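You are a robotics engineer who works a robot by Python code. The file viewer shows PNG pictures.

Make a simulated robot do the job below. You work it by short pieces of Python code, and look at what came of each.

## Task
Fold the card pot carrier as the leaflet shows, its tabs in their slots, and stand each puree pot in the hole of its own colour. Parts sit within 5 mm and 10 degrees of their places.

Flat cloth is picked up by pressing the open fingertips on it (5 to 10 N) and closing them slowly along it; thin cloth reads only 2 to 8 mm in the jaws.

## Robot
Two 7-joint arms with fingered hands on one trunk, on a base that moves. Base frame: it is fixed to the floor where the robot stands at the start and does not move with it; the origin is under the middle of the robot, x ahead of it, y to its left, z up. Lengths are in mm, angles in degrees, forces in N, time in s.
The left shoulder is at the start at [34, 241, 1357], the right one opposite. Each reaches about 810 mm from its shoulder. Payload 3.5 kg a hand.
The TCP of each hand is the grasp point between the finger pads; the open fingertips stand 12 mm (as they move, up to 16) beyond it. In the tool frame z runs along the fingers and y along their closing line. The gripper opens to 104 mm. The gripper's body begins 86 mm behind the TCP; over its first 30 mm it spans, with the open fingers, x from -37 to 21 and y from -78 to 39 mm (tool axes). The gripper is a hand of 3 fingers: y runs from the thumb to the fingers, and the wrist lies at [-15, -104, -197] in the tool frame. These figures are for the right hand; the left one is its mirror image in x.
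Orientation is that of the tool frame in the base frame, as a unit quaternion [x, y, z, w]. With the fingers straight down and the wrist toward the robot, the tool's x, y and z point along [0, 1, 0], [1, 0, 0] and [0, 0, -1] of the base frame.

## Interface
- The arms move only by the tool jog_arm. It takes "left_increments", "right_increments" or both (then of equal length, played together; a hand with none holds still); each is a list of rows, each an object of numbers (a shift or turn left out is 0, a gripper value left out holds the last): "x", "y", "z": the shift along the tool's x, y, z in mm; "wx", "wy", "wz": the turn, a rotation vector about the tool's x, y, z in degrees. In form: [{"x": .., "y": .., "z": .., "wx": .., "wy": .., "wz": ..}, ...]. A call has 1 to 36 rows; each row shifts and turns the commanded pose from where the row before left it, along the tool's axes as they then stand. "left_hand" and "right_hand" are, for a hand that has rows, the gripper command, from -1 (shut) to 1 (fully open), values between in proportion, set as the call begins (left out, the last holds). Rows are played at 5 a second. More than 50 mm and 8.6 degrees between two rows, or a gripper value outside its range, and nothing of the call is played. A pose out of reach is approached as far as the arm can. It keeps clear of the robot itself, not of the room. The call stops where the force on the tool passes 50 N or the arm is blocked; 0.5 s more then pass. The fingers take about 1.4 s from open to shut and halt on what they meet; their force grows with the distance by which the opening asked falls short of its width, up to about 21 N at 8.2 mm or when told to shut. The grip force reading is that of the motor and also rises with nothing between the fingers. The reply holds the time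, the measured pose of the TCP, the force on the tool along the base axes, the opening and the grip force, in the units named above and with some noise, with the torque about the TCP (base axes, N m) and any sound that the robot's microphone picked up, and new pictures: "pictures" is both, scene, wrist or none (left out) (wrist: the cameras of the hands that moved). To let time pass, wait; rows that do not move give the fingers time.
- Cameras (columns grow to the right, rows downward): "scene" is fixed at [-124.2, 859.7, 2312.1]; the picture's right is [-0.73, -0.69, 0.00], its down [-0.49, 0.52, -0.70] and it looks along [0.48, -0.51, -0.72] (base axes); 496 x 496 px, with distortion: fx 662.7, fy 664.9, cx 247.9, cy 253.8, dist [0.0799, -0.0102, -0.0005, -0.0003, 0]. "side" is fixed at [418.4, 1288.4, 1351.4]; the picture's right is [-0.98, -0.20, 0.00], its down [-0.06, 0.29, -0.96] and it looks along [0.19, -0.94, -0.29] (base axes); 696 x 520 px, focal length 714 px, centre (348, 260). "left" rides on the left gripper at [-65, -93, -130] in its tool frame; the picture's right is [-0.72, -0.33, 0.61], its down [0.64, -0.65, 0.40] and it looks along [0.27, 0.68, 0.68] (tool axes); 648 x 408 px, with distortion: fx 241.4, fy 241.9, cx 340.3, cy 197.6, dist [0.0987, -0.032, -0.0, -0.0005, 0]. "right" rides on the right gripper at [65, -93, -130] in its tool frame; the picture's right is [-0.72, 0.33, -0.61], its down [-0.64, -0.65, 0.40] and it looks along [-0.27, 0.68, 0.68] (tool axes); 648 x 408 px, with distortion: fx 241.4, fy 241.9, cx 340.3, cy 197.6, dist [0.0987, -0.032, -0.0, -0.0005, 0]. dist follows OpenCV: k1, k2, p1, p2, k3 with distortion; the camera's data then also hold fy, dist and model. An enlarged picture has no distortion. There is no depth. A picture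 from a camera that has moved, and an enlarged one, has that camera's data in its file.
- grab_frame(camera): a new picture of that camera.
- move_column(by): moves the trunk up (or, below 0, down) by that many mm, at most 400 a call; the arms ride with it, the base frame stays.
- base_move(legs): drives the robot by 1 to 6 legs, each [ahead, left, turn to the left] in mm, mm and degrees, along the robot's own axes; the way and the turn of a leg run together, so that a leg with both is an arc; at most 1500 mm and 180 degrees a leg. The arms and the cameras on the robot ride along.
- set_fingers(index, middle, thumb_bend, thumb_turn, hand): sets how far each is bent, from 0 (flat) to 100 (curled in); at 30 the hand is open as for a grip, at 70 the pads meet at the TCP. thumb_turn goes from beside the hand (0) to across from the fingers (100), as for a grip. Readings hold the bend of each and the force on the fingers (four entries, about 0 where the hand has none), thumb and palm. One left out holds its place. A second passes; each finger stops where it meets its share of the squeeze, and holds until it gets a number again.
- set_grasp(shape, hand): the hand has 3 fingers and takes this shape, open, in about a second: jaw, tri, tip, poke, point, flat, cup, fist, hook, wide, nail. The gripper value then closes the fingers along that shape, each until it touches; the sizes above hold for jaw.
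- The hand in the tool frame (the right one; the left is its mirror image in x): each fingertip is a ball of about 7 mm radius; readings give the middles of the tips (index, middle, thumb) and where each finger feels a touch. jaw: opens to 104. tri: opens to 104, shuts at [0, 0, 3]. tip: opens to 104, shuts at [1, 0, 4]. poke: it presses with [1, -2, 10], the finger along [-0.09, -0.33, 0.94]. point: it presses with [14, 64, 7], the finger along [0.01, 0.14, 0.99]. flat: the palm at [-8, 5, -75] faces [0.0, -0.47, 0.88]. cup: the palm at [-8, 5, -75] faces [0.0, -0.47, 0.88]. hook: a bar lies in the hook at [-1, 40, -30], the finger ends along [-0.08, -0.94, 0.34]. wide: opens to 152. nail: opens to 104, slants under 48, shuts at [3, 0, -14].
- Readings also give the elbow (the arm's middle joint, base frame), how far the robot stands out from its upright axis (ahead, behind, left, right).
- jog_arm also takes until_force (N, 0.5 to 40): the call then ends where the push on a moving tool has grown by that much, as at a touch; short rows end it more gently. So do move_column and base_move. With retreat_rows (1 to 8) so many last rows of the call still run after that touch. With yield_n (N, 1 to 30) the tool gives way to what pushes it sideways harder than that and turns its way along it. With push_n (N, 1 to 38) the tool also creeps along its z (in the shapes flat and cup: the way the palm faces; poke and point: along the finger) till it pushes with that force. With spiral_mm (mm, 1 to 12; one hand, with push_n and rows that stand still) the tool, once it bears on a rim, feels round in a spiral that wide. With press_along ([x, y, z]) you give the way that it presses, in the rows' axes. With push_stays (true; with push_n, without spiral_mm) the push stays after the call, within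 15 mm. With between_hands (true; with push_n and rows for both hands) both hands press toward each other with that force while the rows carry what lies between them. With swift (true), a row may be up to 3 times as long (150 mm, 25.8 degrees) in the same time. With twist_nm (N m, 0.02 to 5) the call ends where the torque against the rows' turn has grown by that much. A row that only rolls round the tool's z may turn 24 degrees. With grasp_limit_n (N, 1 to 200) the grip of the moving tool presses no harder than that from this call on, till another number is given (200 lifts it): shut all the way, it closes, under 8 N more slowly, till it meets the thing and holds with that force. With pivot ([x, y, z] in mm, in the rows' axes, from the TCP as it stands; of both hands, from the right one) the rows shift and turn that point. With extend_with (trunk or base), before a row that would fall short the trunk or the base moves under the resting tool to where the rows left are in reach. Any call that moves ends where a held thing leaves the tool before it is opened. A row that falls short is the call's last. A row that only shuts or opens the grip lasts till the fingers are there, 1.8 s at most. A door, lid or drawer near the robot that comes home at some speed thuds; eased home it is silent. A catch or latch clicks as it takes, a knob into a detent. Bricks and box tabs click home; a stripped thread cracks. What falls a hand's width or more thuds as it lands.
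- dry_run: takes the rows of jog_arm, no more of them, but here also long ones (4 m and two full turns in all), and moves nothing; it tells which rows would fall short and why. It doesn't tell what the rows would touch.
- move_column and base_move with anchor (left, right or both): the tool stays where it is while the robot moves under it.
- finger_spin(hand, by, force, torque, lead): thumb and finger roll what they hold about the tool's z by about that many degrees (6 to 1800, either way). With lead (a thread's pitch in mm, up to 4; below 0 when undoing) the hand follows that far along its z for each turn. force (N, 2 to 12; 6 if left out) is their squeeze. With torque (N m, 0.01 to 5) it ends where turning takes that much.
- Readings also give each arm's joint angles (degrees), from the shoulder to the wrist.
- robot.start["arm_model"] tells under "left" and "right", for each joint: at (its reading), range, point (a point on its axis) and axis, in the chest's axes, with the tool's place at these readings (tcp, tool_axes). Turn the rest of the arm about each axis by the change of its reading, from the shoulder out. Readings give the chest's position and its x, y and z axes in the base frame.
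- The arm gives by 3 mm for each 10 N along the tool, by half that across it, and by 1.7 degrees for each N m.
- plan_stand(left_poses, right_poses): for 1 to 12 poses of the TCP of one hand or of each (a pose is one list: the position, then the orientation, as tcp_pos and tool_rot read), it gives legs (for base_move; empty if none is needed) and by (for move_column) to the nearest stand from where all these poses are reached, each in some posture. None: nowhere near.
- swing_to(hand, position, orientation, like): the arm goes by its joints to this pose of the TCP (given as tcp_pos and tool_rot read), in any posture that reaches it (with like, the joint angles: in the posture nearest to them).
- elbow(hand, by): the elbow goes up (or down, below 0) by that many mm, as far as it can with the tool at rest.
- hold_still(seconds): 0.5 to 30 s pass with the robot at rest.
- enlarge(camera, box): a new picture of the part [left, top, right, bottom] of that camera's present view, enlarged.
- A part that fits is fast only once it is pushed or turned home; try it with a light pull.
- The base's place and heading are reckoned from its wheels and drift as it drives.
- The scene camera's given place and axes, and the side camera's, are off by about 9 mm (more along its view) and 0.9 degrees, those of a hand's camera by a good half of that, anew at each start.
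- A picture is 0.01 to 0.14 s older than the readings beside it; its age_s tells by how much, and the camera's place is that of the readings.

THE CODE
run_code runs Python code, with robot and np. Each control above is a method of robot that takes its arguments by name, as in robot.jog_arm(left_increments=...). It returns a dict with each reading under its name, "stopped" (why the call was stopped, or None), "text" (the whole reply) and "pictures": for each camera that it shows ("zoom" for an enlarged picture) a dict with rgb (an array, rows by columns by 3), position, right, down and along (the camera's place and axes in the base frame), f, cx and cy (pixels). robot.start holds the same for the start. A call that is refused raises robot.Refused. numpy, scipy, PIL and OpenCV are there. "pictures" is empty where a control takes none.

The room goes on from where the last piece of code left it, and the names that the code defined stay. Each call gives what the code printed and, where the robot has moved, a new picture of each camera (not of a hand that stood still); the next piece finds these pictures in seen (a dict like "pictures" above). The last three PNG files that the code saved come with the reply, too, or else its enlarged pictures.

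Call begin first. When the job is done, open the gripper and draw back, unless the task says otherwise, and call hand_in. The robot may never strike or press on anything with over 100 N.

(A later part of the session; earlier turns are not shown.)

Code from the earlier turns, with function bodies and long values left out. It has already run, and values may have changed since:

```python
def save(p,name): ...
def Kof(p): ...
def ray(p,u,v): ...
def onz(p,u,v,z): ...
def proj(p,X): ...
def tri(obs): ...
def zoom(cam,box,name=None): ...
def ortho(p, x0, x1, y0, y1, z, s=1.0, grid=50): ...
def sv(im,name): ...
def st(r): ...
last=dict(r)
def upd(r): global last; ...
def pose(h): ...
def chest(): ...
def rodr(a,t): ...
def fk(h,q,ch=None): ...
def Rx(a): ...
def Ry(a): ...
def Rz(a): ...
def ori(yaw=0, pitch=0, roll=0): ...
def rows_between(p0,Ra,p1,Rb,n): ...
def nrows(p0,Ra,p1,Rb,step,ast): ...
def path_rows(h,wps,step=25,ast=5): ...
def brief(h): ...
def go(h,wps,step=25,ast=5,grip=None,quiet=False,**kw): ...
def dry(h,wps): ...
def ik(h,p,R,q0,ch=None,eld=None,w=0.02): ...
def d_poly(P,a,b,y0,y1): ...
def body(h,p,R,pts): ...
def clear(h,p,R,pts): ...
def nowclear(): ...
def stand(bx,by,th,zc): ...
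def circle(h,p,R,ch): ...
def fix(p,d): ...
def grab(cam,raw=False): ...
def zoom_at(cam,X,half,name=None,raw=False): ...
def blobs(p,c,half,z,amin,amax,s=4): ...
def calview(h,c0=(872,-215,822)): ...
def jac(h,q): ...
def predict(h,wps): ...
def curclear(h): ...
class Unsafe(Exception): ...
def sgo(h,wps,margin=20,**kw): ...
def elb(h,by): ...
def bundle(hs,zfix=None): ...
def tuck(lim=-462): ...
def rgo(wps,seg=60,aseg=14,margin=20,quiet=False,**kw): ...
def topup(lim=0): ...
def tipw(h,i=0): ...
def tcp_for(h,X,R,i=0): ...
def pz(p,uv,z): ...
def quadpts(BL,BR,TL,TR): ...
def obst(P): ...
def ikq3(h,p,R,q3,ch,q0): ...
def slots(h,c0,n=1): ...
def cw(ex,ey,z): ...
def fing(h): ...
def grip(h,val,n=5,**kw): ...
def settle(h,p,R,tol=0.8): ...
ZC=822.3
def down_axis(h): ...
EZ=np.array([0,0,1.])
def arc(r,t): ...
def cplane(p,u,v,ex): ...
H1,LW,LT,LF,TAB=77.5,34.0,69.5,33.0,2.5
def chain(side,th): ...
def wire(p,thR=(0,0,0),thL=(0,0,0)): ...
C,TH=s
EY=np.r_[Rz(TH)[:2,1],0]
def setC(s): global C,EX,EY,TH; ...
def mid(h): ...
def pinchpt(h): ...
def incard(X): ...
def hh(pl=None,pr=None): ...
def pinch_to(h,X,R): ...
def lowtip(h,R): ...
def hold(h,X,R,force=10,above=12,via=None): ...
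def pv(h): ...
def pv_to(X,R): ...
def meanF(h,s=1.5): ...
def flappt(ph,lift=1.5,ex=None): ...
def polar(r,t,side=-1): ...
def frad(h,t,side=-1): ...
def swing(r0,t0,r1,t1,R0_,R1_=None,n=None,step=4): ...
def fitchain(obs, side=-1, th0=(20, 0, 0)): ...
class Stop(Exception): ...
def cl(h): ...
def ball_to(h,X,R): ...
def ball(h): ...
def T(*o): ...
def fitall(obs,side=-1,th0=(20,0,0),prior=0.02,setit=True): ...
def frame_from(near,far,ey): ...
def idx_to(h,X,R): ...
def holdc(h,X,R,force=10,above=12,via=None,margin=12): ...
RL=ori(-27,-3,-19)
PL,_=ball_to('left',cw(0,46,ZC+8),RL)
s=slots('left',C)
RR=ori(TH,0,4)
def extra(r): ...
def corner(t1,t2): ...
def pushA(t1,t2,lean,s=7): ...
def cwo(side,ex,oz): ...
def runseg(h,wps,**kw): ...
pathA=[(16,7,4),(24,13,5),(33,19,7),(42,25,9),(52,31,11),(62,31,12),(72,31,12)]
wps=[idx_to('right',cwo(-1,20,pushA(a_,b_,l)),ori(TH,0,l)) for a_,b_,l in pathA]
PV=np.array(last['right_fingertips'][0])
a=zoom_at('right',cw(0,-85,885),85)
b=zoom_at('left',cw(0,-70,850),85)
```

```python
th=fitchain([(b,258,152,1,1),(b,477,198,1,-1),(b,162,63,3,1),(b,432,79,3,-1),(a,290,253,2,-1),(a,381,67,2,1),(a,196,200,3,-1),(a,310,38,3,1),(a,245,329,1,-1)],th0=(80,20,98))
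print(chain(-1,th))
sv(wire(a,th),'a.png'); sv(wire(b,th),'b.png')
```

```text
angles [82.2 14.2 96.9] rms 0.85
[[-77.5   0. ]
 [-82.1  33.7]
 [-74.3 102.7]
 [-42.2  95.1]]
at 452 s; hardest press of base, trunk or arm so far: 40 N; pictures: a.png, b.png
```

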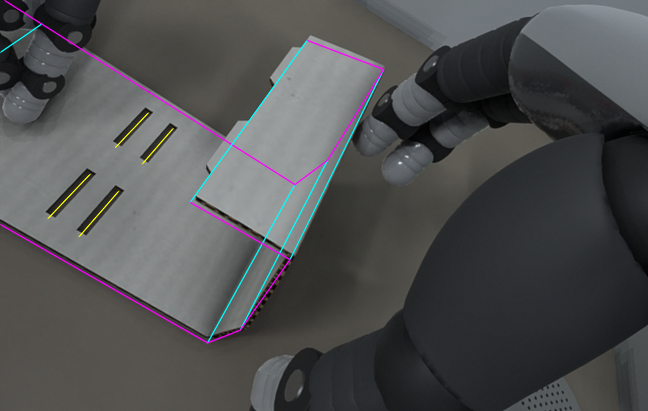

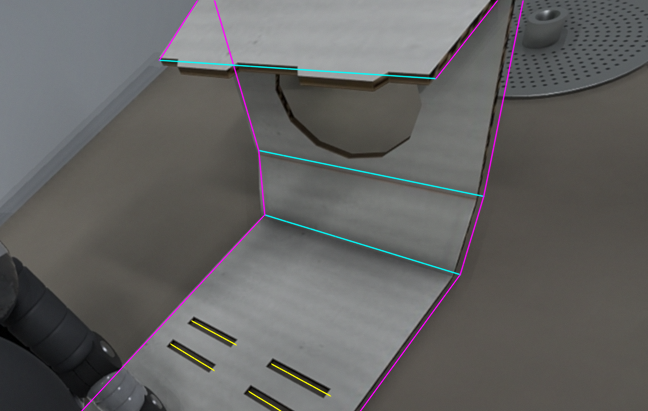

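```python
T3=97.0
def vpose(h,side,t1,t2,rho,ex=20,dz=0,do=0):
    # TCP pose that nests the corner between index (on the flap) and middle finger (on the top)
    R=ori(TH,0,-side*rho); t=np.array(last[h+'_fingertips'])
    d=R@(t[1]-t[0]); d=np.array([side*(d@EY),d[2]])
    b=np.radians(t1+t2); a3=b+np.radians(T3)
    nt=np.array([np.sin(b),-np.cos(b)]); nf=np.array([np.sin(a3),-np.cos(a3)])
    I=np.linalg.solve(np.array([nt,nf]),np.array([8.4-d@nt,8.4]))
    uf=np.array([np.cos(a3),np.sin(a3)])
    if I@uf<0:   # index would be past the corner: it touches the corner's edge instead
        ut=np.array([np.cos(b),np.sin(b)]); n=min(8.4-d@nt,8.3); I=n*nt+np.sqrt(8.6**2-n*n)*ut
    return idx_to(h,cwo(side,ex,corner(t1,t2)+I+[do,dz]),R),I
print(vpose('right',-1,92,14,25)[1],vpose('right',-1,92,50,15)[1],vpose('right',-1,92,75,10)[1])
runseg('right',[idx_to('right',cwo(-1,20,pushA(87,14,18)),ori(TH,0,18)),idx_to('right',cwo(-1,20,pushA(93,14,25,s=5)),ori(TH,0,25))],step=4,ast=2,until_force=6)
meanF('right',0.5)
(PVp,RV),I=vpose('right',-1,92,14,25)
X=tipw('right',0); Xv=PVp+RV@PV; print(incard(X),incard(Xv))
Xu=X.copy(); Xu[2]=Xv[2]+0.5
runseg('right',[idx_to('right',Xu+EY*3,RV)],step=2,until_force=6); meanF('right',0.5)
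a=zoom_at('right',cw(0,-65,895),75); sv(wire(a,(92,14,T3)),'a.png')
```

```text
[-4.5  7.2] [-3.3  7.9] [-0.3  8.6]
   meanF card [-0.4 -0.6  0.8] other [-3.2, 1.7, 10.4] pv [ 21.4 -65.   97.3]
    left_touch: [-, -, [6.9, -1.8, 1.4]]
    right_touch: [[10.1, 49.9, 10.5], -, -]
[ 21.4 -64.4  96.9] [ 20.  -52.4 107. ]
   meanF card [-0.2 -0.4 -0.5] other [-2.3, 1.7, 9.6] pv [ 20.2 -61.2 108.4]
    left_touch: [-, -, [6.9, -1.0, 1.1]]
    right_touch: [[4.2, 48.4, 11.0], -, -]
at 458 s; hardest press of base, trunk or arm so far: 40 N; pictures: scene, right, side, a.png
```

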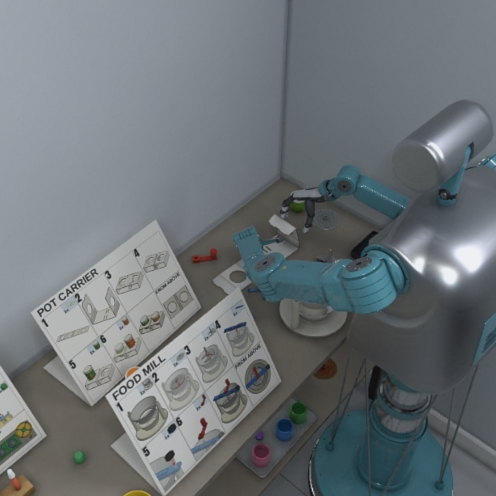

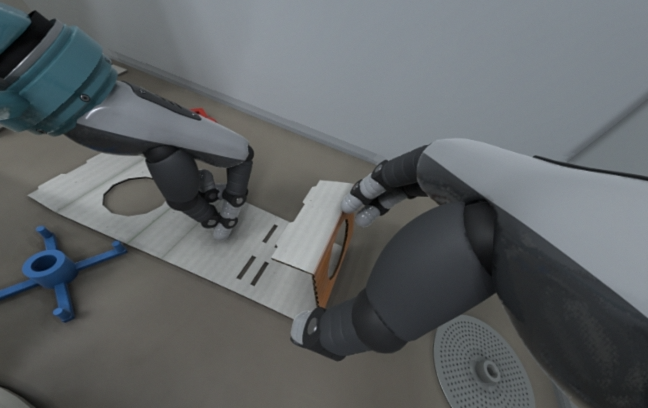

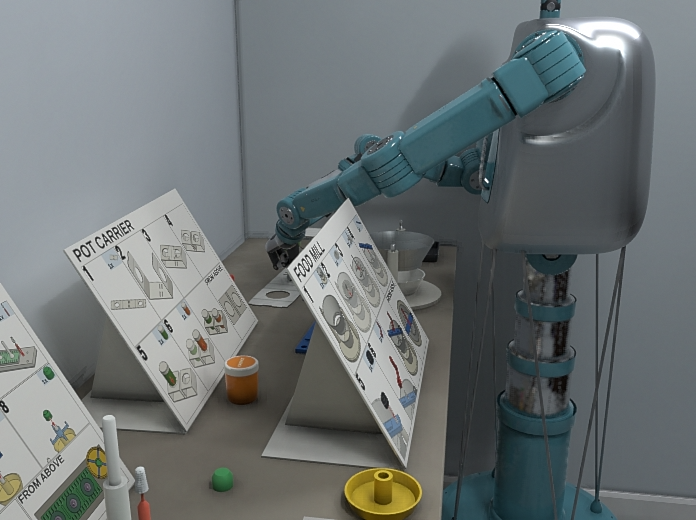

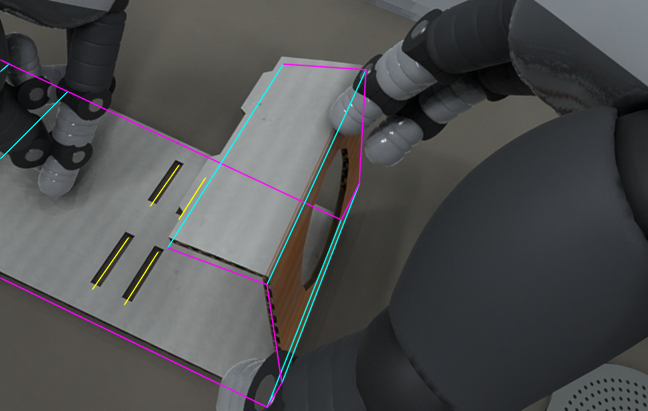

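```python
X=tipw('right',0)
runseg('right',[idx_to('right',cw(20,-60,ZC+110.8),RV)],step=1.0); meanF('right',0.5)
a=zoom_at('right',cw(0,-65,905),60); sv(wire(a,(88,13,T3)),'a.png')
```

```text
meanF card [ 0.9 -0.4  0.5] other [-2.8, 2.0, 9.2] pv [ 20.9 -62.7 110.4]
    left_touch: [-, -, [7.6, -1.2, 0.9]]
    right_touch: [[3.0, 48.7, 11.0], -, -]
at 460 s; hardest press of base, trunk or arm so far: 40 N; pictures: scene, side, a.png
```

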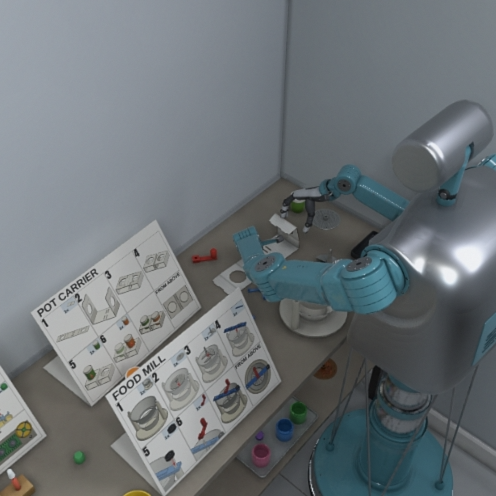

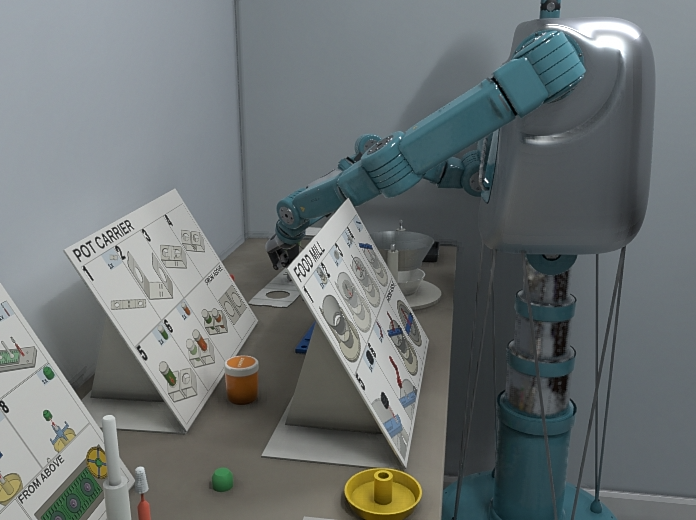

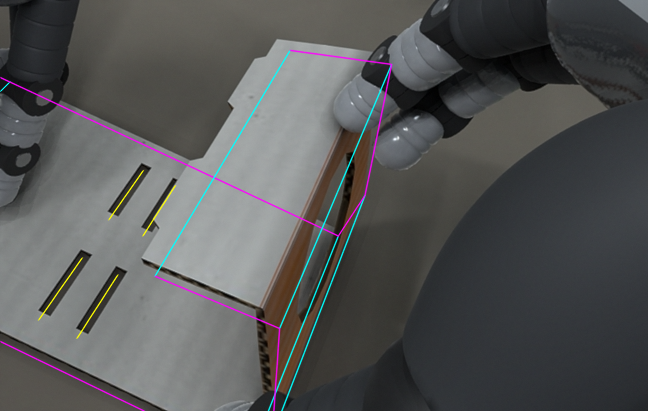

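```python
def nudge(h,d,n=1,**kw):
    R=pose(h)[1]; v=R.T@np.array(d,float)/n
    r=upd(robot.jog_arm(**{h+'_increments':[dict(x=float(v[0]),y=float(v[1]),z=float(v[2]))]*n},**kw)); extra(r); return r
nudge('right',EZ*1.6+EY*1.5,2); meanF('right',0.7)
a=zoom_at('right',cw(0,-65,905),60); sv(wire(a,(88,13,T3)),'a.png')
```

```text
meanF card [ 0.1 -0.8  1.4] other [-2.8, 1.8, 9.4] pv [ 19.9 -61.  110.6]
    left_touch: [-, -, [6.5, -1.2, 1.3]]
    right_touch: [[2.0, 48.1, 9.8], -, -]
at 461 s; hardest press of base, trunk or arm so far: 40 N; pictures: scene, side, a.png
```

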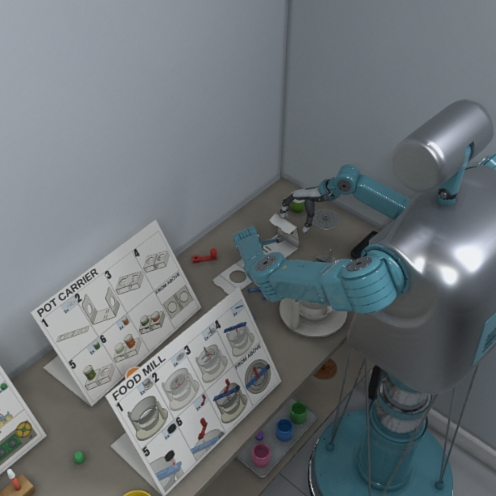

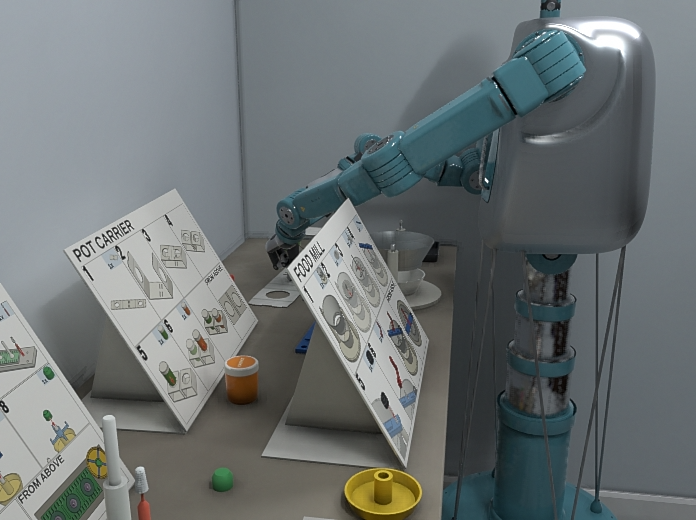

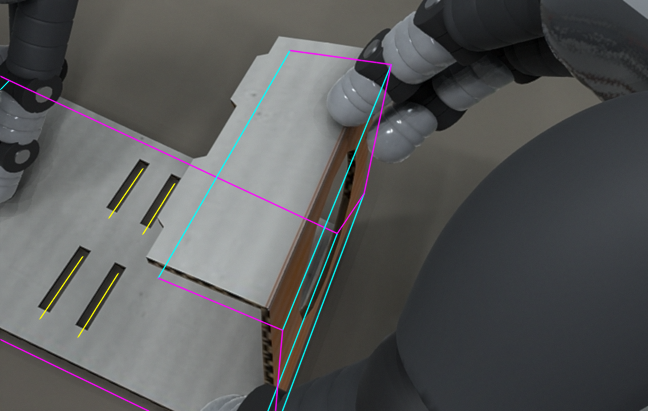

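```python
nudge('right',EZ*0.8+EY*8,4); meanF('right',0.7)
a=zoom_at('right',cw(0,-60,905),60); sv(wire(a,(92,14,T3)),'a.png')
b=zoom_at('left',cw(0,-60,850),70); sv(wire(b,(92,14,T3)),'b.png'); print(slots('left',C))
```

```text
meanF card [ 0.5 -0.1  0.6] other [-2.8, 0.7, 9.7] pv [ 20.5 -52.1 111. ]
    left_touch: [-, -, [7.5, -0.9, 0.7]]
    right_touch: [-, [-6.8, 44.7, 12.8], -]
(array([ 841. , -257.3]), np.float64(-2.5483902578364184))
at 463 s; hardest press of base, trunk or arm so far: 40 N; pictures: scene, right, side, a.png, b.png
```

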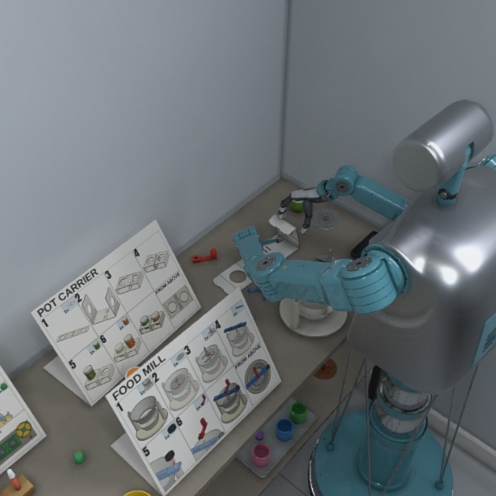

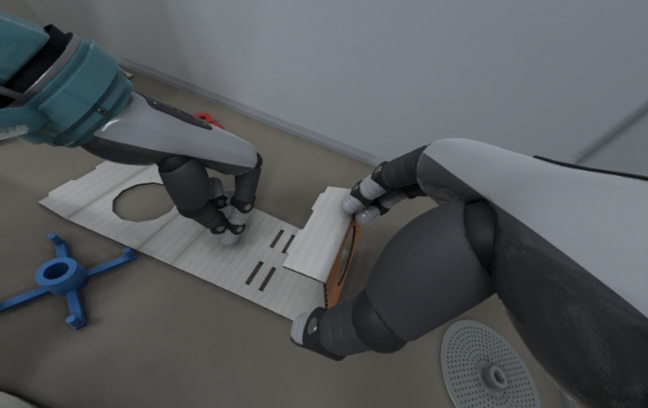

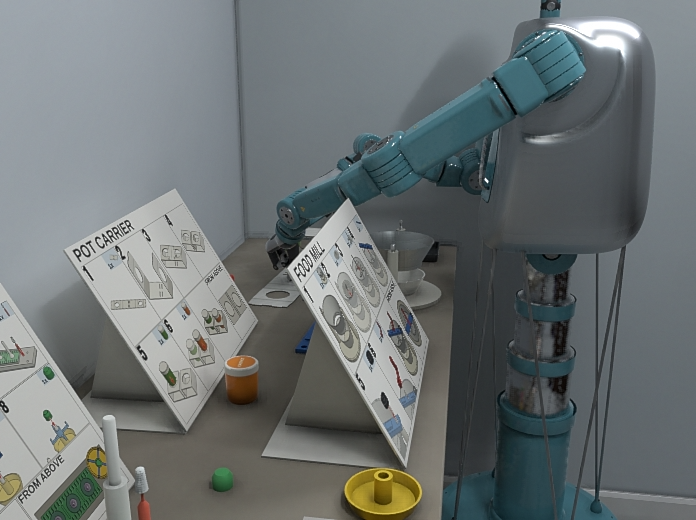

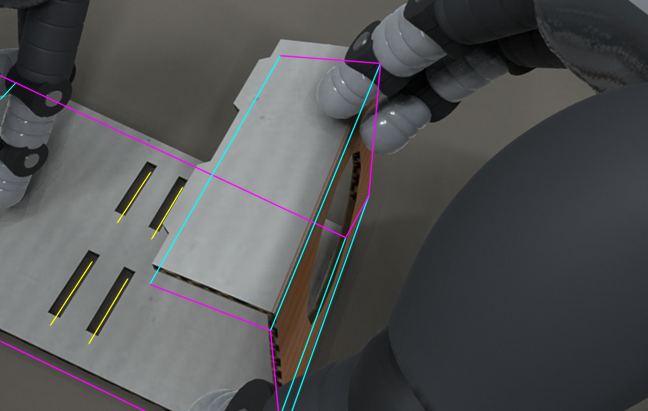

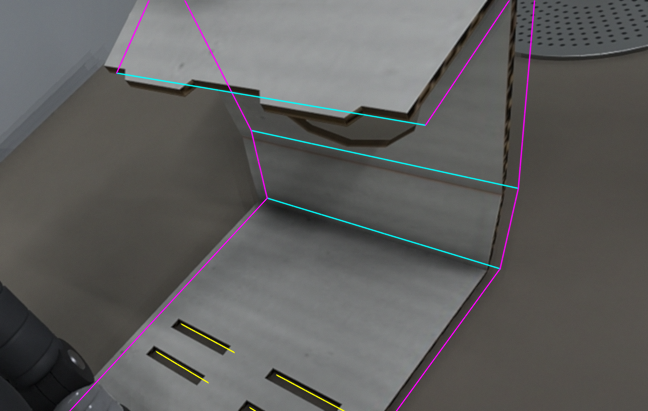

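```python
setC(((840.8,-257.3),-2.6))
seq=[(91,16,25),(91,24,23),(91,32,21),(91,40,19),(91,48,17),(91,55,15)]
wps=[vpose('right',-1,a_,b_,l,dz=1.5)[0] for a_,b_,l in seq]
print(hh(pr=wps[-1]),hh(pr=vpose('right',-1,91,85,10)[0]))
runseg('right',wps[:3],step=3,until_force=7); meanF('right',0.5)
runseg('right',wps[3:],step=4,until_force=7); meanF('right',0.7)
a=zoom_at('right',cw(0,-35,870),70); sv(wire(a,(91,55,T3)),'a.png')
b=zoom_at('left',cw(0,-30,845),70); sv(wire(b,(91,55,T3)),'b.png')
```

```text
(44, (np.int64(5), np.int64(5))) (8, (np.int64(5), np.int64(5)))
   meanF card [-0.   0.5  2.9] other [-2.5, 1.9, 10.3] pv [ 21.6 -33.4 102.3]
    left_touch: [-, -, [6.2, -0.6, 0.2]]
    right_touch: [[2.4, 48.9, 10.6], [-6.5, 45.2, 12.4], -]
   meanF card [0.9 0.9 3. ] other [-3.1, -0.7, 9.5] pv [ 21.  -16.7  80.8]
    left_touch: [-, -, [4.9, -0.1, -1.5]]
    right_touch: [[1.5, 49.2, 10.7], [-6.5, 45.6, 11.5], -]
at 471 s; hardest press of base, trunk or arm so far: 40 N; pictures: scene, right, side, a.png, b.png
```

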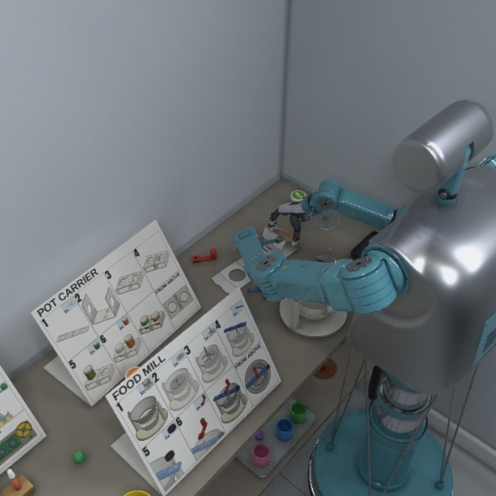

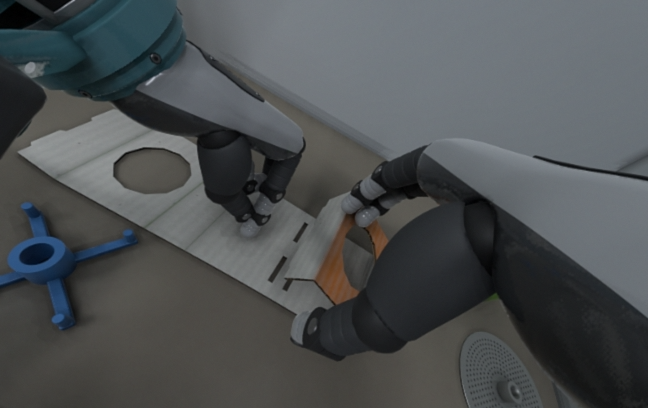

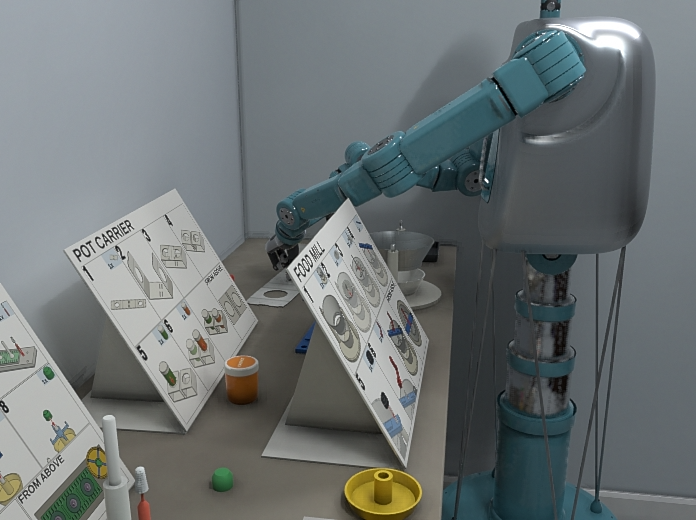

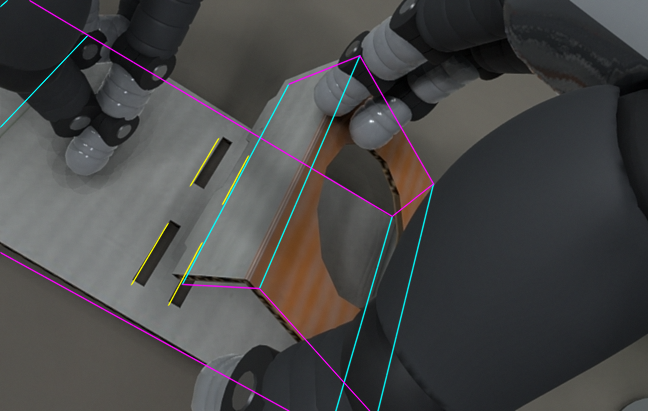

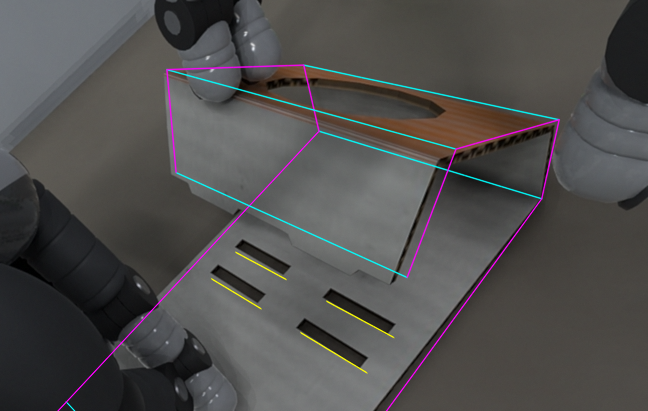

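```python
s=slots('left',C+[0,-2]); print(s); setC(s)
th=fitchain([(b,175,175,3,1),(b,392,281,3,-1),(b,165,75,2,1),(b,440,161,2,-1),(b,553,126,1,-1),(a,174,275,3,-1),(a,249,281,2,-1)],th0=(91,55,97))
print(chain(-1,th))
grip('right',0.72,n=3); PV=np.array(last['right_fingertips'][0]); meanF('right',0.5)
b=zoom_at('left',cw(0,-30,845),65); sv(wire(b,th),'b.png')
```

```text
(array([ 842.9, -260.6]), np.float64(-4.250435753322385))
angles [97.2 50.3 96.3] rms 0.37
[[-77.5   0. ]
 [-73.2  33.7]
 [-14.5  71. ]
 [  0.   41.4]]
R t 472.3 p [816.0, -279.4, 904.4] F [1.1, 0.8, 2.2] w 88.9 ff 0.0 el [461.6, -461.8, 1045.2] q [28.0, 5.3, -29.2, 86.2, 8.4, -66.6, 36.3] 
   tips [[6.1, 54.2, 3.8], [-11.1, 52.9, 4.4], [0.2, -52.5, 3.4]] ff [1.4, 0.7, 0.0, 0.1, 0.0, 0.0] bend [35.0, 34.0, 37.0, 98.0] w 88.9
   meanF card [0.9 1.2 2. ] other [-3.0, -0.9, 10.0] pv [ 28.4 -12.2  80.2]
    left_touch: [-, -, [4.8, 0.1, -1.4]]
    right_touch: [[2.2, 57.3, 10.5], [-7.4, 54.6, 11.8], -]
at 473 s; hardest press of base, trunk or arm so far: 40 N; pictures: scene, right, side, b.png
```

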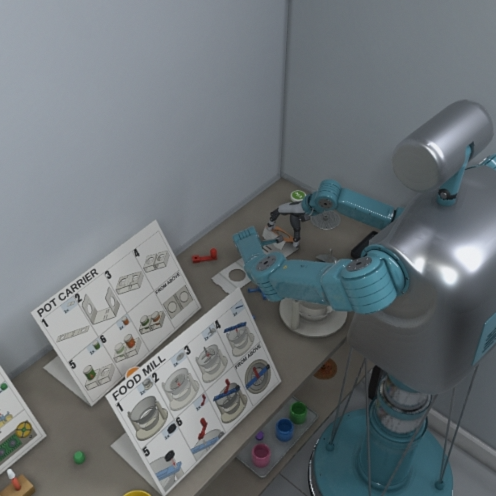

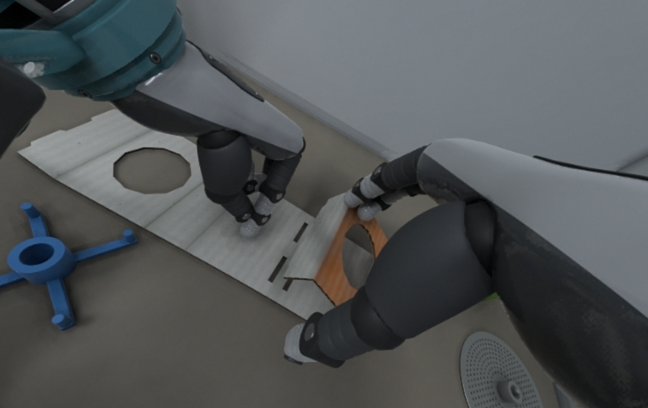

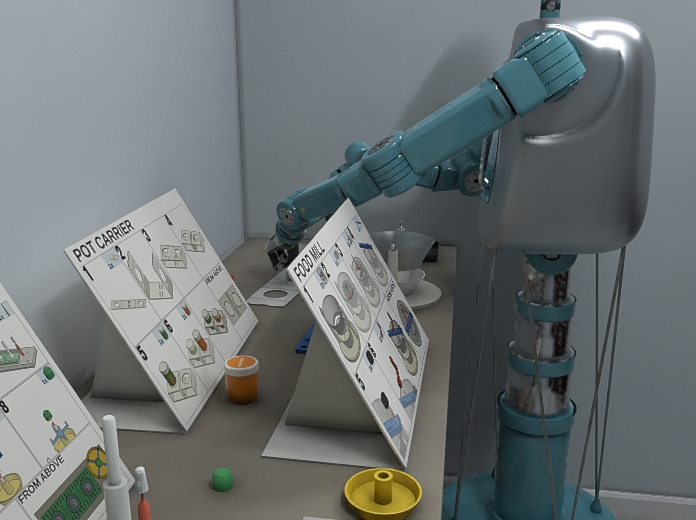

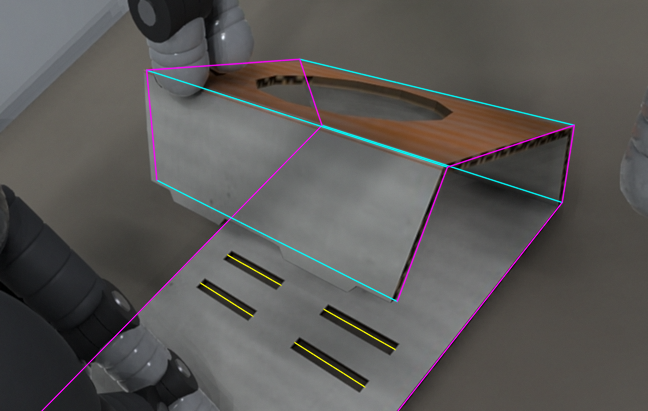

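```python
T3=96.3
x=incard(tipw('right',0)); (Pm,Rm),I=vpose('right',-1,97.2,50.3,15,ex=28); xm=incard(Pm+Rm@PV); print(x,xm)
dz=x[2]-xm[2]; do=-(x[1]-xm[1]); print(dz,do)
seq=[(96.5,57,14),(95.5,64,13),(95,70,12),(94.7,75,12)]
wps=[vpose('right',-1,a_,b_,l,ex=28,dz=dz,do=do)[0] for a_,b_,l in seq]
print(hh(pr=wps[-1]))
runseg('right',wps,step=3,until_force=6); meanF('right',0.7)
s=slots('left',C); print(s)
b=zoom_at('left',cw(0,-25,838),58); sv(wire(b,(94.7,75,T3)),'b.png')
a=zoom_at('right',cw(-10,-15,840),50); sv(wire(a,(94.7,75,T3)),'a.png')
```

```text
[ 25.6 -12.6  79.8] [30.8 -9.  77.2]
2.5999999999999943 3.5999999999999996
(18, (np.int64(5), np.int64(5)))
   meanF card [0.7 0.8 0.7] other [-2.0, 0.7, 9.3] pv [30.2 -7.9 55.9]
    left_touch: [-, -, [4.9, -0.1, -3.6]]
    right_touch: [-, [-7.2, 52.8, 12.0], -]
slots fail [(np.float64(863.4591078310194), np.float64(-254.00446288543432), 67.75), (np.float64(819.6478306703268), np.float64(-250.46574790523178), 61.625)]
None
at 476 s; hardest press of base, trunk or arm so far: 40 N; pictures: scene, right, side, b.png, a.png
```

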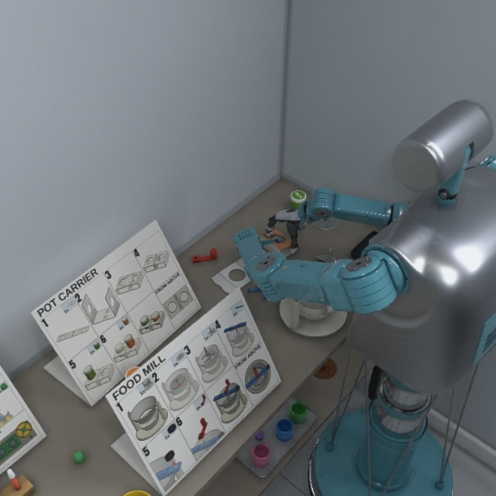

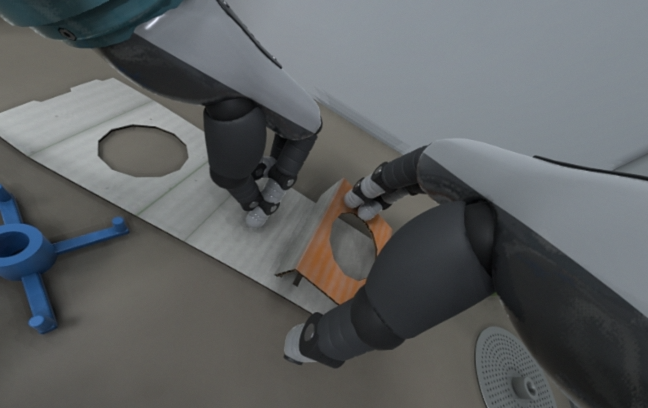

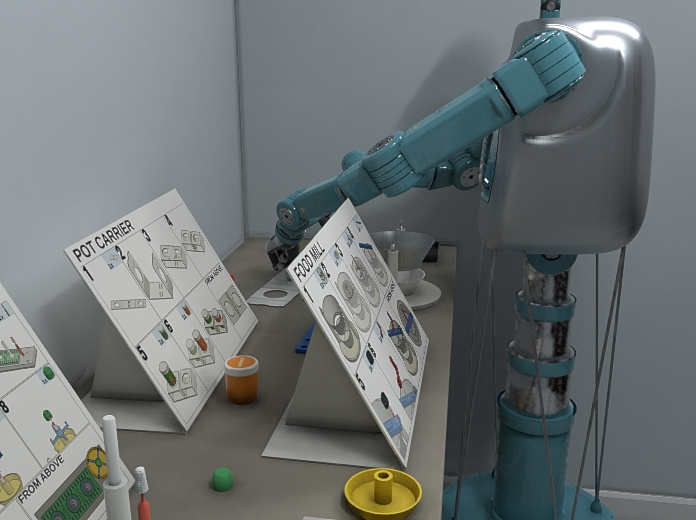

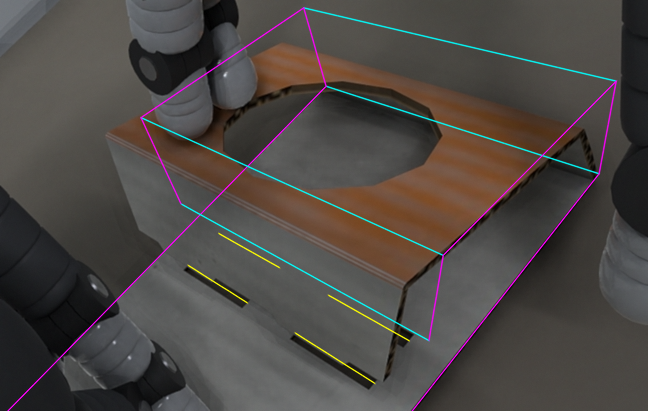

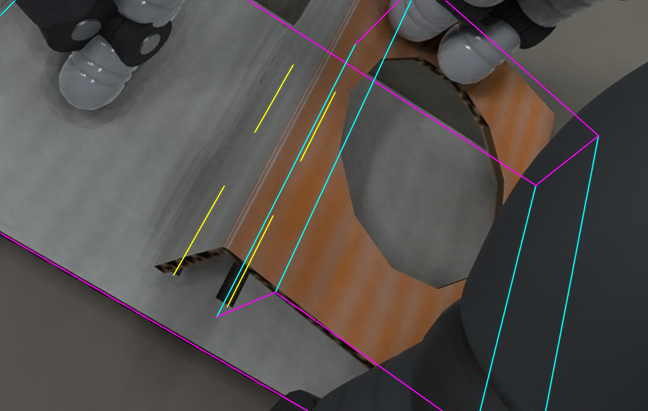

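```python
th=fitchain([(b,581,131,1,-1),(b,281,46,1,1),(b,404,288,2,-1),(b,108,136,2,1),(b,386,379,3,-1),(b,140,231,3,1),(a,226,250,2,-1),(a,158,268,3,-1)],th0=(115,52,96))
print(chain(-1,th),incard(tipw('right',0)),incard(tipw('right',1)))
sv(wire(b,th),'b.png')
```

```text
angles [118.9  44.1  95.4] rms 0.4
[[-77.5   0. ]
 [-61.1  29.8]
 [  5.4  50. ]
 [ 12.   17.7]] [27.4 -8.2 55.6] [ 28.3 -24.4  52.8]
at 476 s; hardest press of base, trunk or arm so far: 40 N; pictures: b.png
```

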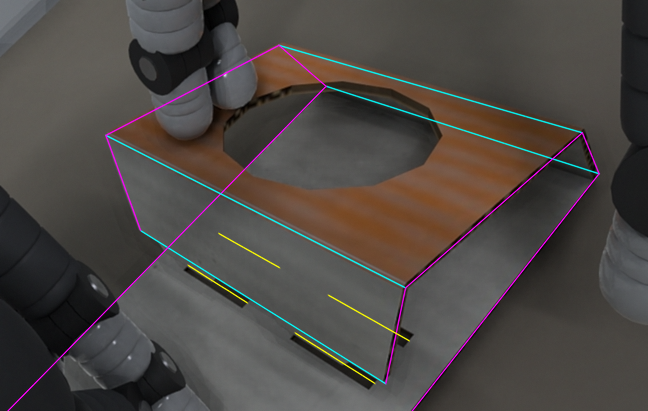

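```python
R=ori(TH,0,12)
runseg('right',[idx_to('right',cw(26,-22,ZC+72),R),idx_to('right',cw(24,-48,ZC+88),R)],step=6)
runseg('right',[idx_to('right',cw(22,-76,ZC+96),R),idx_to('right',cw(22,-76,ZC+122),R)],step=8)
upd(robot.hold_still(seconds=1.5))
s=slots('left',C); print(s); setC(s)
b=zoom_at('left',cw(0,-55,855),75); sv(wire(b,(85,25,T3)),'b.png')
a=zoom_at('right',cw(0,-55,890),75); sv(wire(a,(85,25,T3)),'a.png')
```

```text
(array([ 843.1, -260.6]), np.float64(-4.376470806024878))
at 484 s; hardest press of base, trunk or arm so far: 40 N; pictures: scene, right, side, b.png, a.png
```

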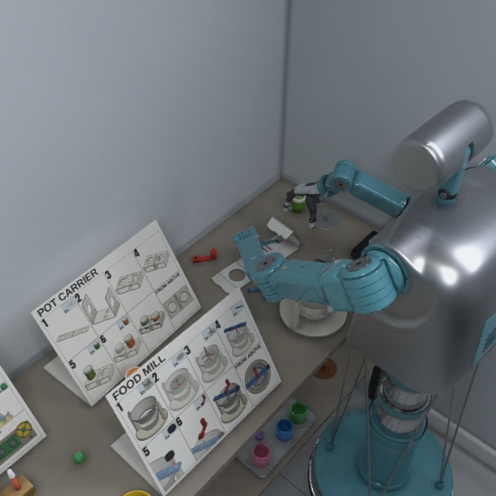

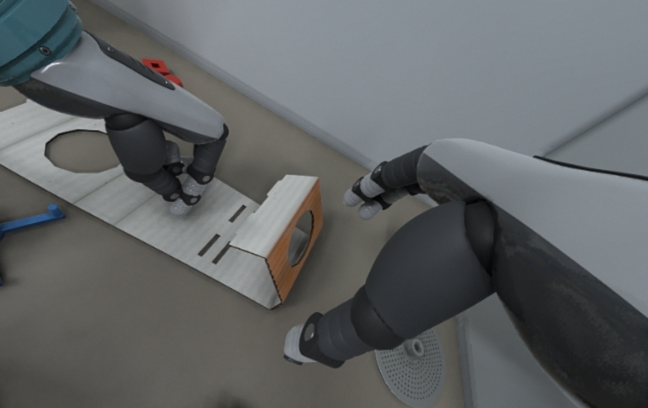

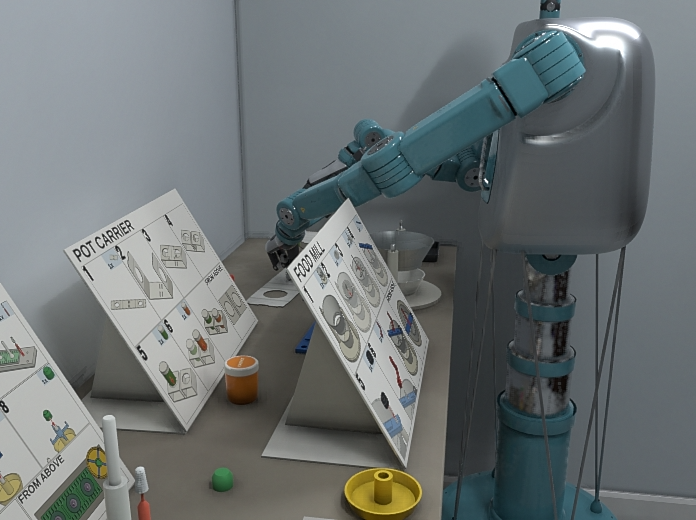

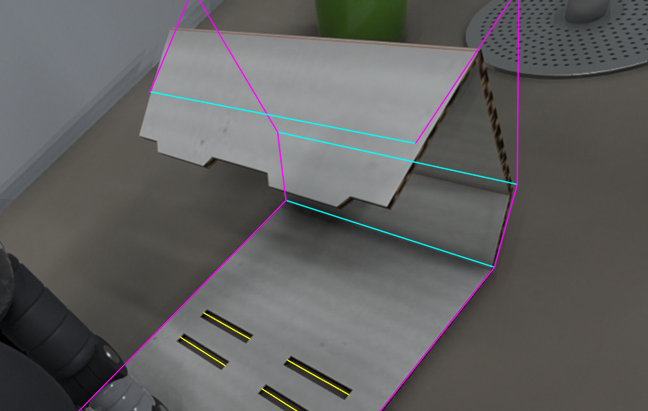

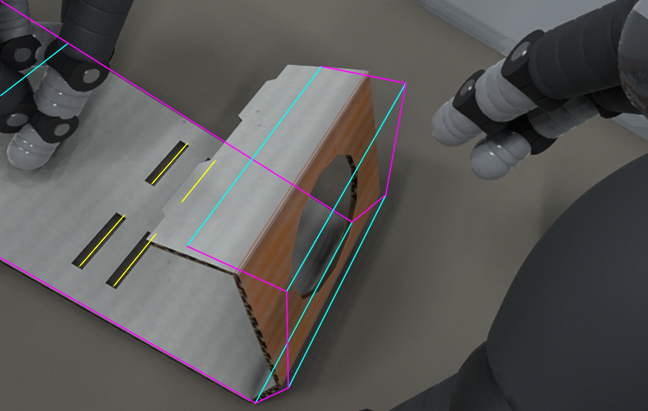

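```python
th=fitchain([(b,511,193,1,-1),(b,480,51,2,-1),(b,170,30,2,1),(b,389,206,3,-1),(b,140,134,3,1),(a,238,276,2,-1),(a,367,72,2,1),(a,149,241,3,-1),(a,288,66,3,1),(a,280,388,1,-1)],th0=(88,35,96))
print(chain(-1,th)); T3=th[2]
r=upd(robot.jog_arm(left_increments=[{}]*5,push_n=15,push_stays=True,press_along=down_axis('left'))); extra(r); fing('left')
(P,R),I=vpose('right',-1,th[0],th[1],8,ex=27,dz=2.0)
runseg('right',[(P+[0,0,14],R)],step=8)
a=zoom_at('right',cw(10,-45,905),50); sv(wire(a,th),'a.png')
runseg('right',[(P+[0,0,-3],R)],step=2); meanF('right',0.7)
a=zoom_at('right',cw(10,-45,905),50); sv(wire(a,th),'b.png'); print(slots('left',C))
```

```text
angles [89.2 30.4 96.3] rms 0.61
[[-77.5   0. ]
 [-78.   34. ]
 [-43.6  94.4]
 [-16.9  75.1]]
   tips [[-3.8, -8.4, 0.1], [9.2, -1.7, -57.8], [5.9, 3.7, -1.2]] ff [0.1, 0.0, 0.0, 0.1, 28.2, 0.0] bend [74.0, 100.0, 74.0, 100.0] w 0.0
   meanF card [-0.2  0.3  0.6] other [-3.1, 1.2, 13.4] pv [ 27.9 -34.8  98.3]
    left_touch: [-, -, [6.2, 1.9, -2.0]]
    right_touch: [[2.1, 57.6, 10.1], [-6.5, 53.2, 12.1], -]
(array([ 842.9, -261. ]), np.float64(-4.4623017791962445))
at 490 s; hardest press of base, trunk or arm so far: 40 N; pictures: scene, right, side, a.png, b.png
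```

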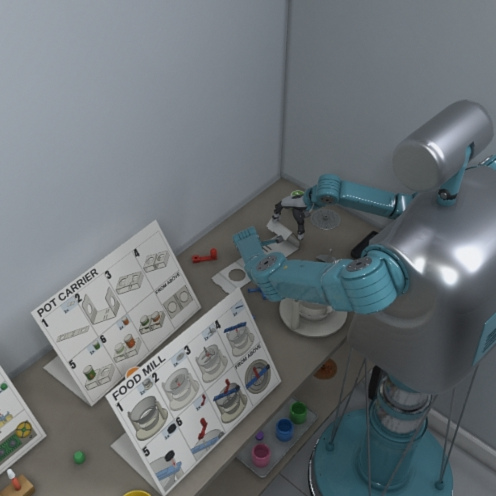

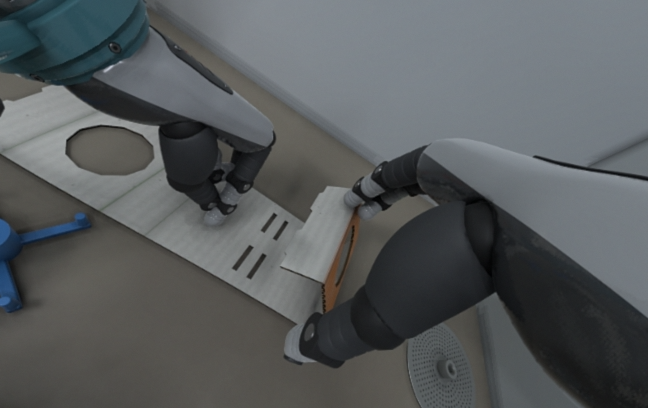

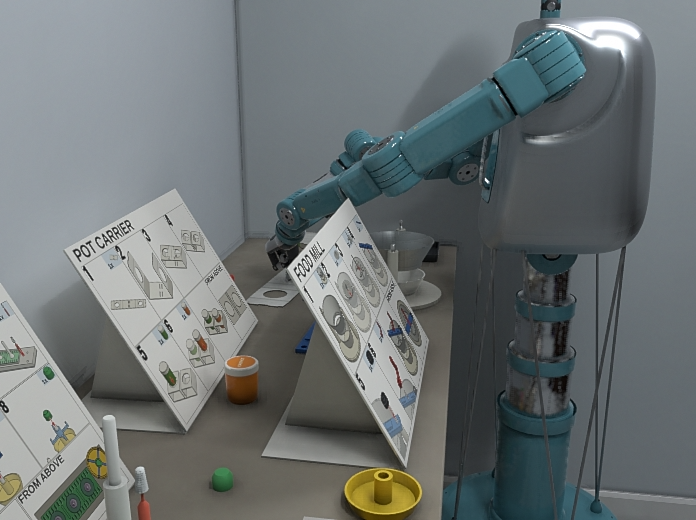

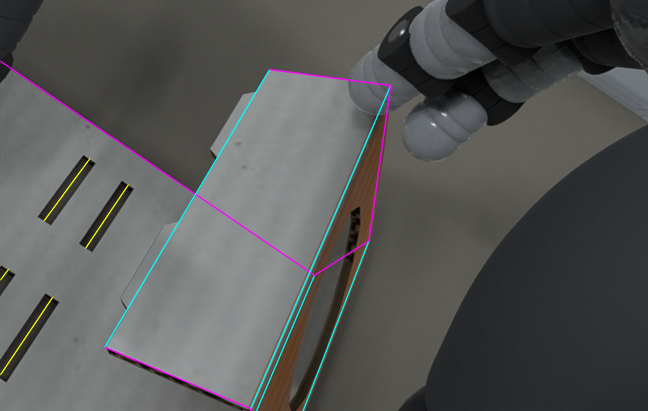

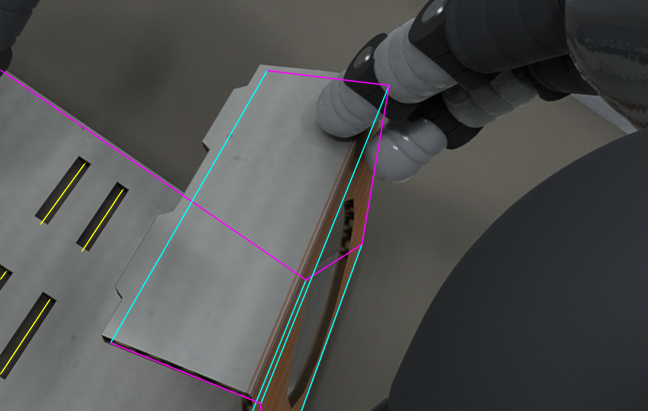

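```python
seq=[(85,42,5),(78,58,2),(70,74,0)]
wps=[vpose('right',-1,a_,b_,l,ex=27,dz=1.5)[0] for a_,b_,l in seq]
print([hh(pr=w)[0] for w in wps],hh(pr=vpose('right',-1,52,114,-3,ex=27)[0]))
runseg('right',wps,step=3,until_force=8); meanF('right',0.7)
s=slots('left',C); print(s)
if s: setC(s)
b=zoom_at('left',cw(0,-50,850),70); sv(wire(b,(70,74,T3)),'b.png')
a=zoom_at('right',cw(0,-45,875),60); sv(wire(a,(70,74,T3)),'a.png')
```

```text
[44, 30, 18] (-6, (np.int64(5), np.int64(5)))
   meanF card [-1.   1.9  2.5] other [-2.7, 0.6, 14.0] pv [ 30.  -22.7  78.3]
    left_touch: [-, -, [5.6, 1.0, -3.0]]
    right_touch: [[1.7, 57.1, 9.6], [-6.9, 52.2, 10.6], -]
(array([ 843.1, -261.1]), np.float64(-4.623810504716648))
at 495 s; hardest press of base, trunk or arm so far: 40 N; pictures: scene, right, side, b.png, a.png
```

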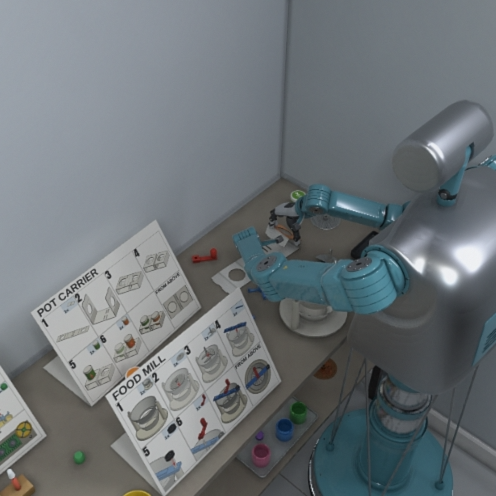

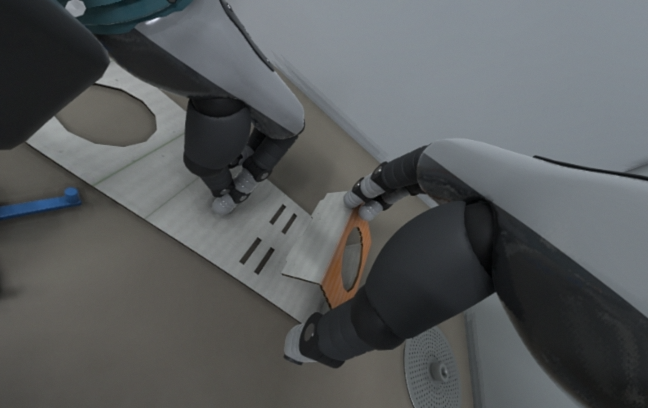

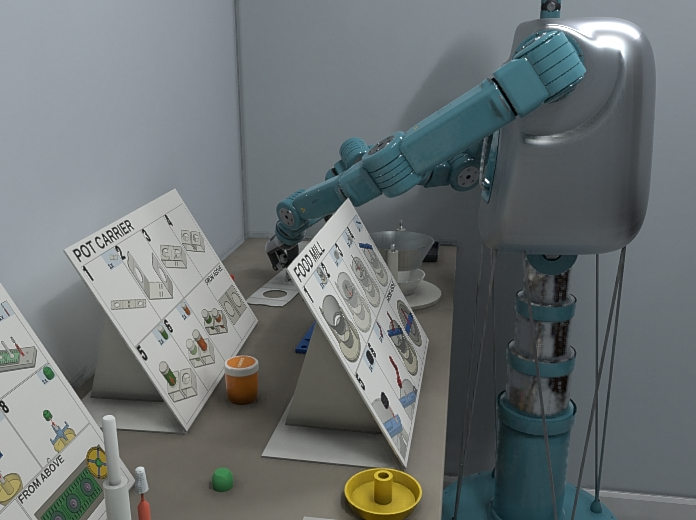

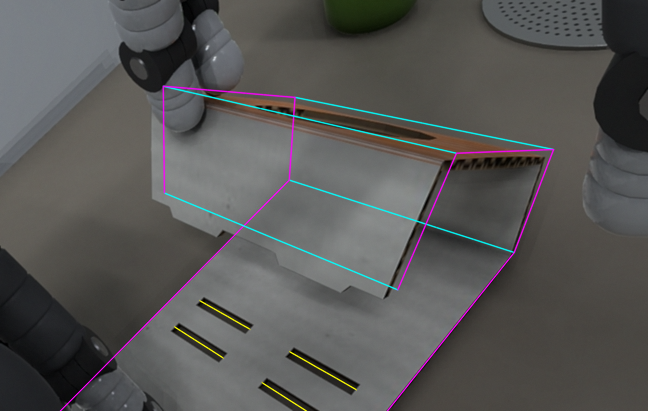

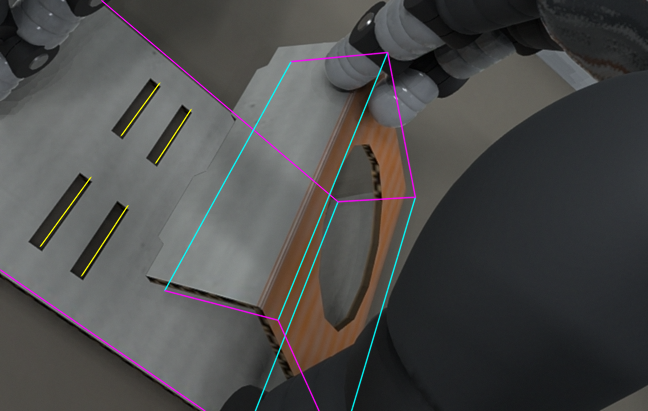

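```python
def vpose(h,side,t1,t2,rho,ex=20,dz=0,do=0,yaw=0):
    R=ori(TH-side*yaw,0,-side*rho); t=np.array(last[h+'_fingertips'])
    d=R@(t[1]-t[0]); d=np.array([side*(d@EY),d[2]])
    b=np.radians(t1+t2); a3=b+np.radians(T3)
    nt=np.array([np.sin(b),-np.cos(b)]); nf=np.array([np.sin(a3),-np.cos(a3)])
    I=np.linalg.solve(np.array([nt,nf]),np.array([8.4-d@nt,8.4]))
    uf=np.array([np.cos(a3),np.sin(a3)])
    if I@uf<0:
        ut=np.array([np.cos(b),np.sin(b)]); n=min(8.4-d@nt,8.3); I=n*nt+np.sqrt(8.6**2-n*n)*ut
    return idx_to(h,cwo(side,ex,corner(t1,t2)+I+[do,dz]),R),I
seq=[(66,82,-1,5,1.5),(60,94,-2,9,2.5),(55,105,-3,12,3.0),(51,114,-4,14,3.5)]
wps=[vpose('right',-1,a_,b_,l,ex=27,dz=1.5,do=do_,yaw=y_)[0] for a_,b_,l,y_,do_ in seq]
print([hh(pr=w)[0] for w in wps])
runseg('right',wps[:2],step=3,ast=1.5,until_force=8); meanF('right',0.5)
runseg('right',wps[2:],step=2.5,ast=1.5,until_force=8); meanF('right',0.7)
b=zoom_at('left',cw(0,-50,840),70); sv(wire(b,(51,114,T3)),'b.png')
a=zoom_at('right',cw(0,-45,855),60); sv(wire(a,(51,114,T3)),'a.png')
```

```text
[22, 24, 26, 28]
   meanF card [0.1 1.9 2.7] other [-3.4, 1.5, 14.2] pv [ 29.5 -27.1  64.3]
    left_touch: [-, -, [6.3, 0.5, -2.6]]
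    right_touch: [[1.8, 55.0, 9.2], -, -]
   meanF card [-0.8  0.2  0.8] other [-3.6, 2.0, 14.2] pv [ 28.6 -27.6  47.7]
    left_touch: [-, -, [5.2, 1.3, -3.2]]
    right_touch: [[9.2, 55.6, 9.9], -, -]
at 501 s; hardest press of base, trunk or arm so far: 40 N; pictures: scene, right, side, b.png, a.png
```

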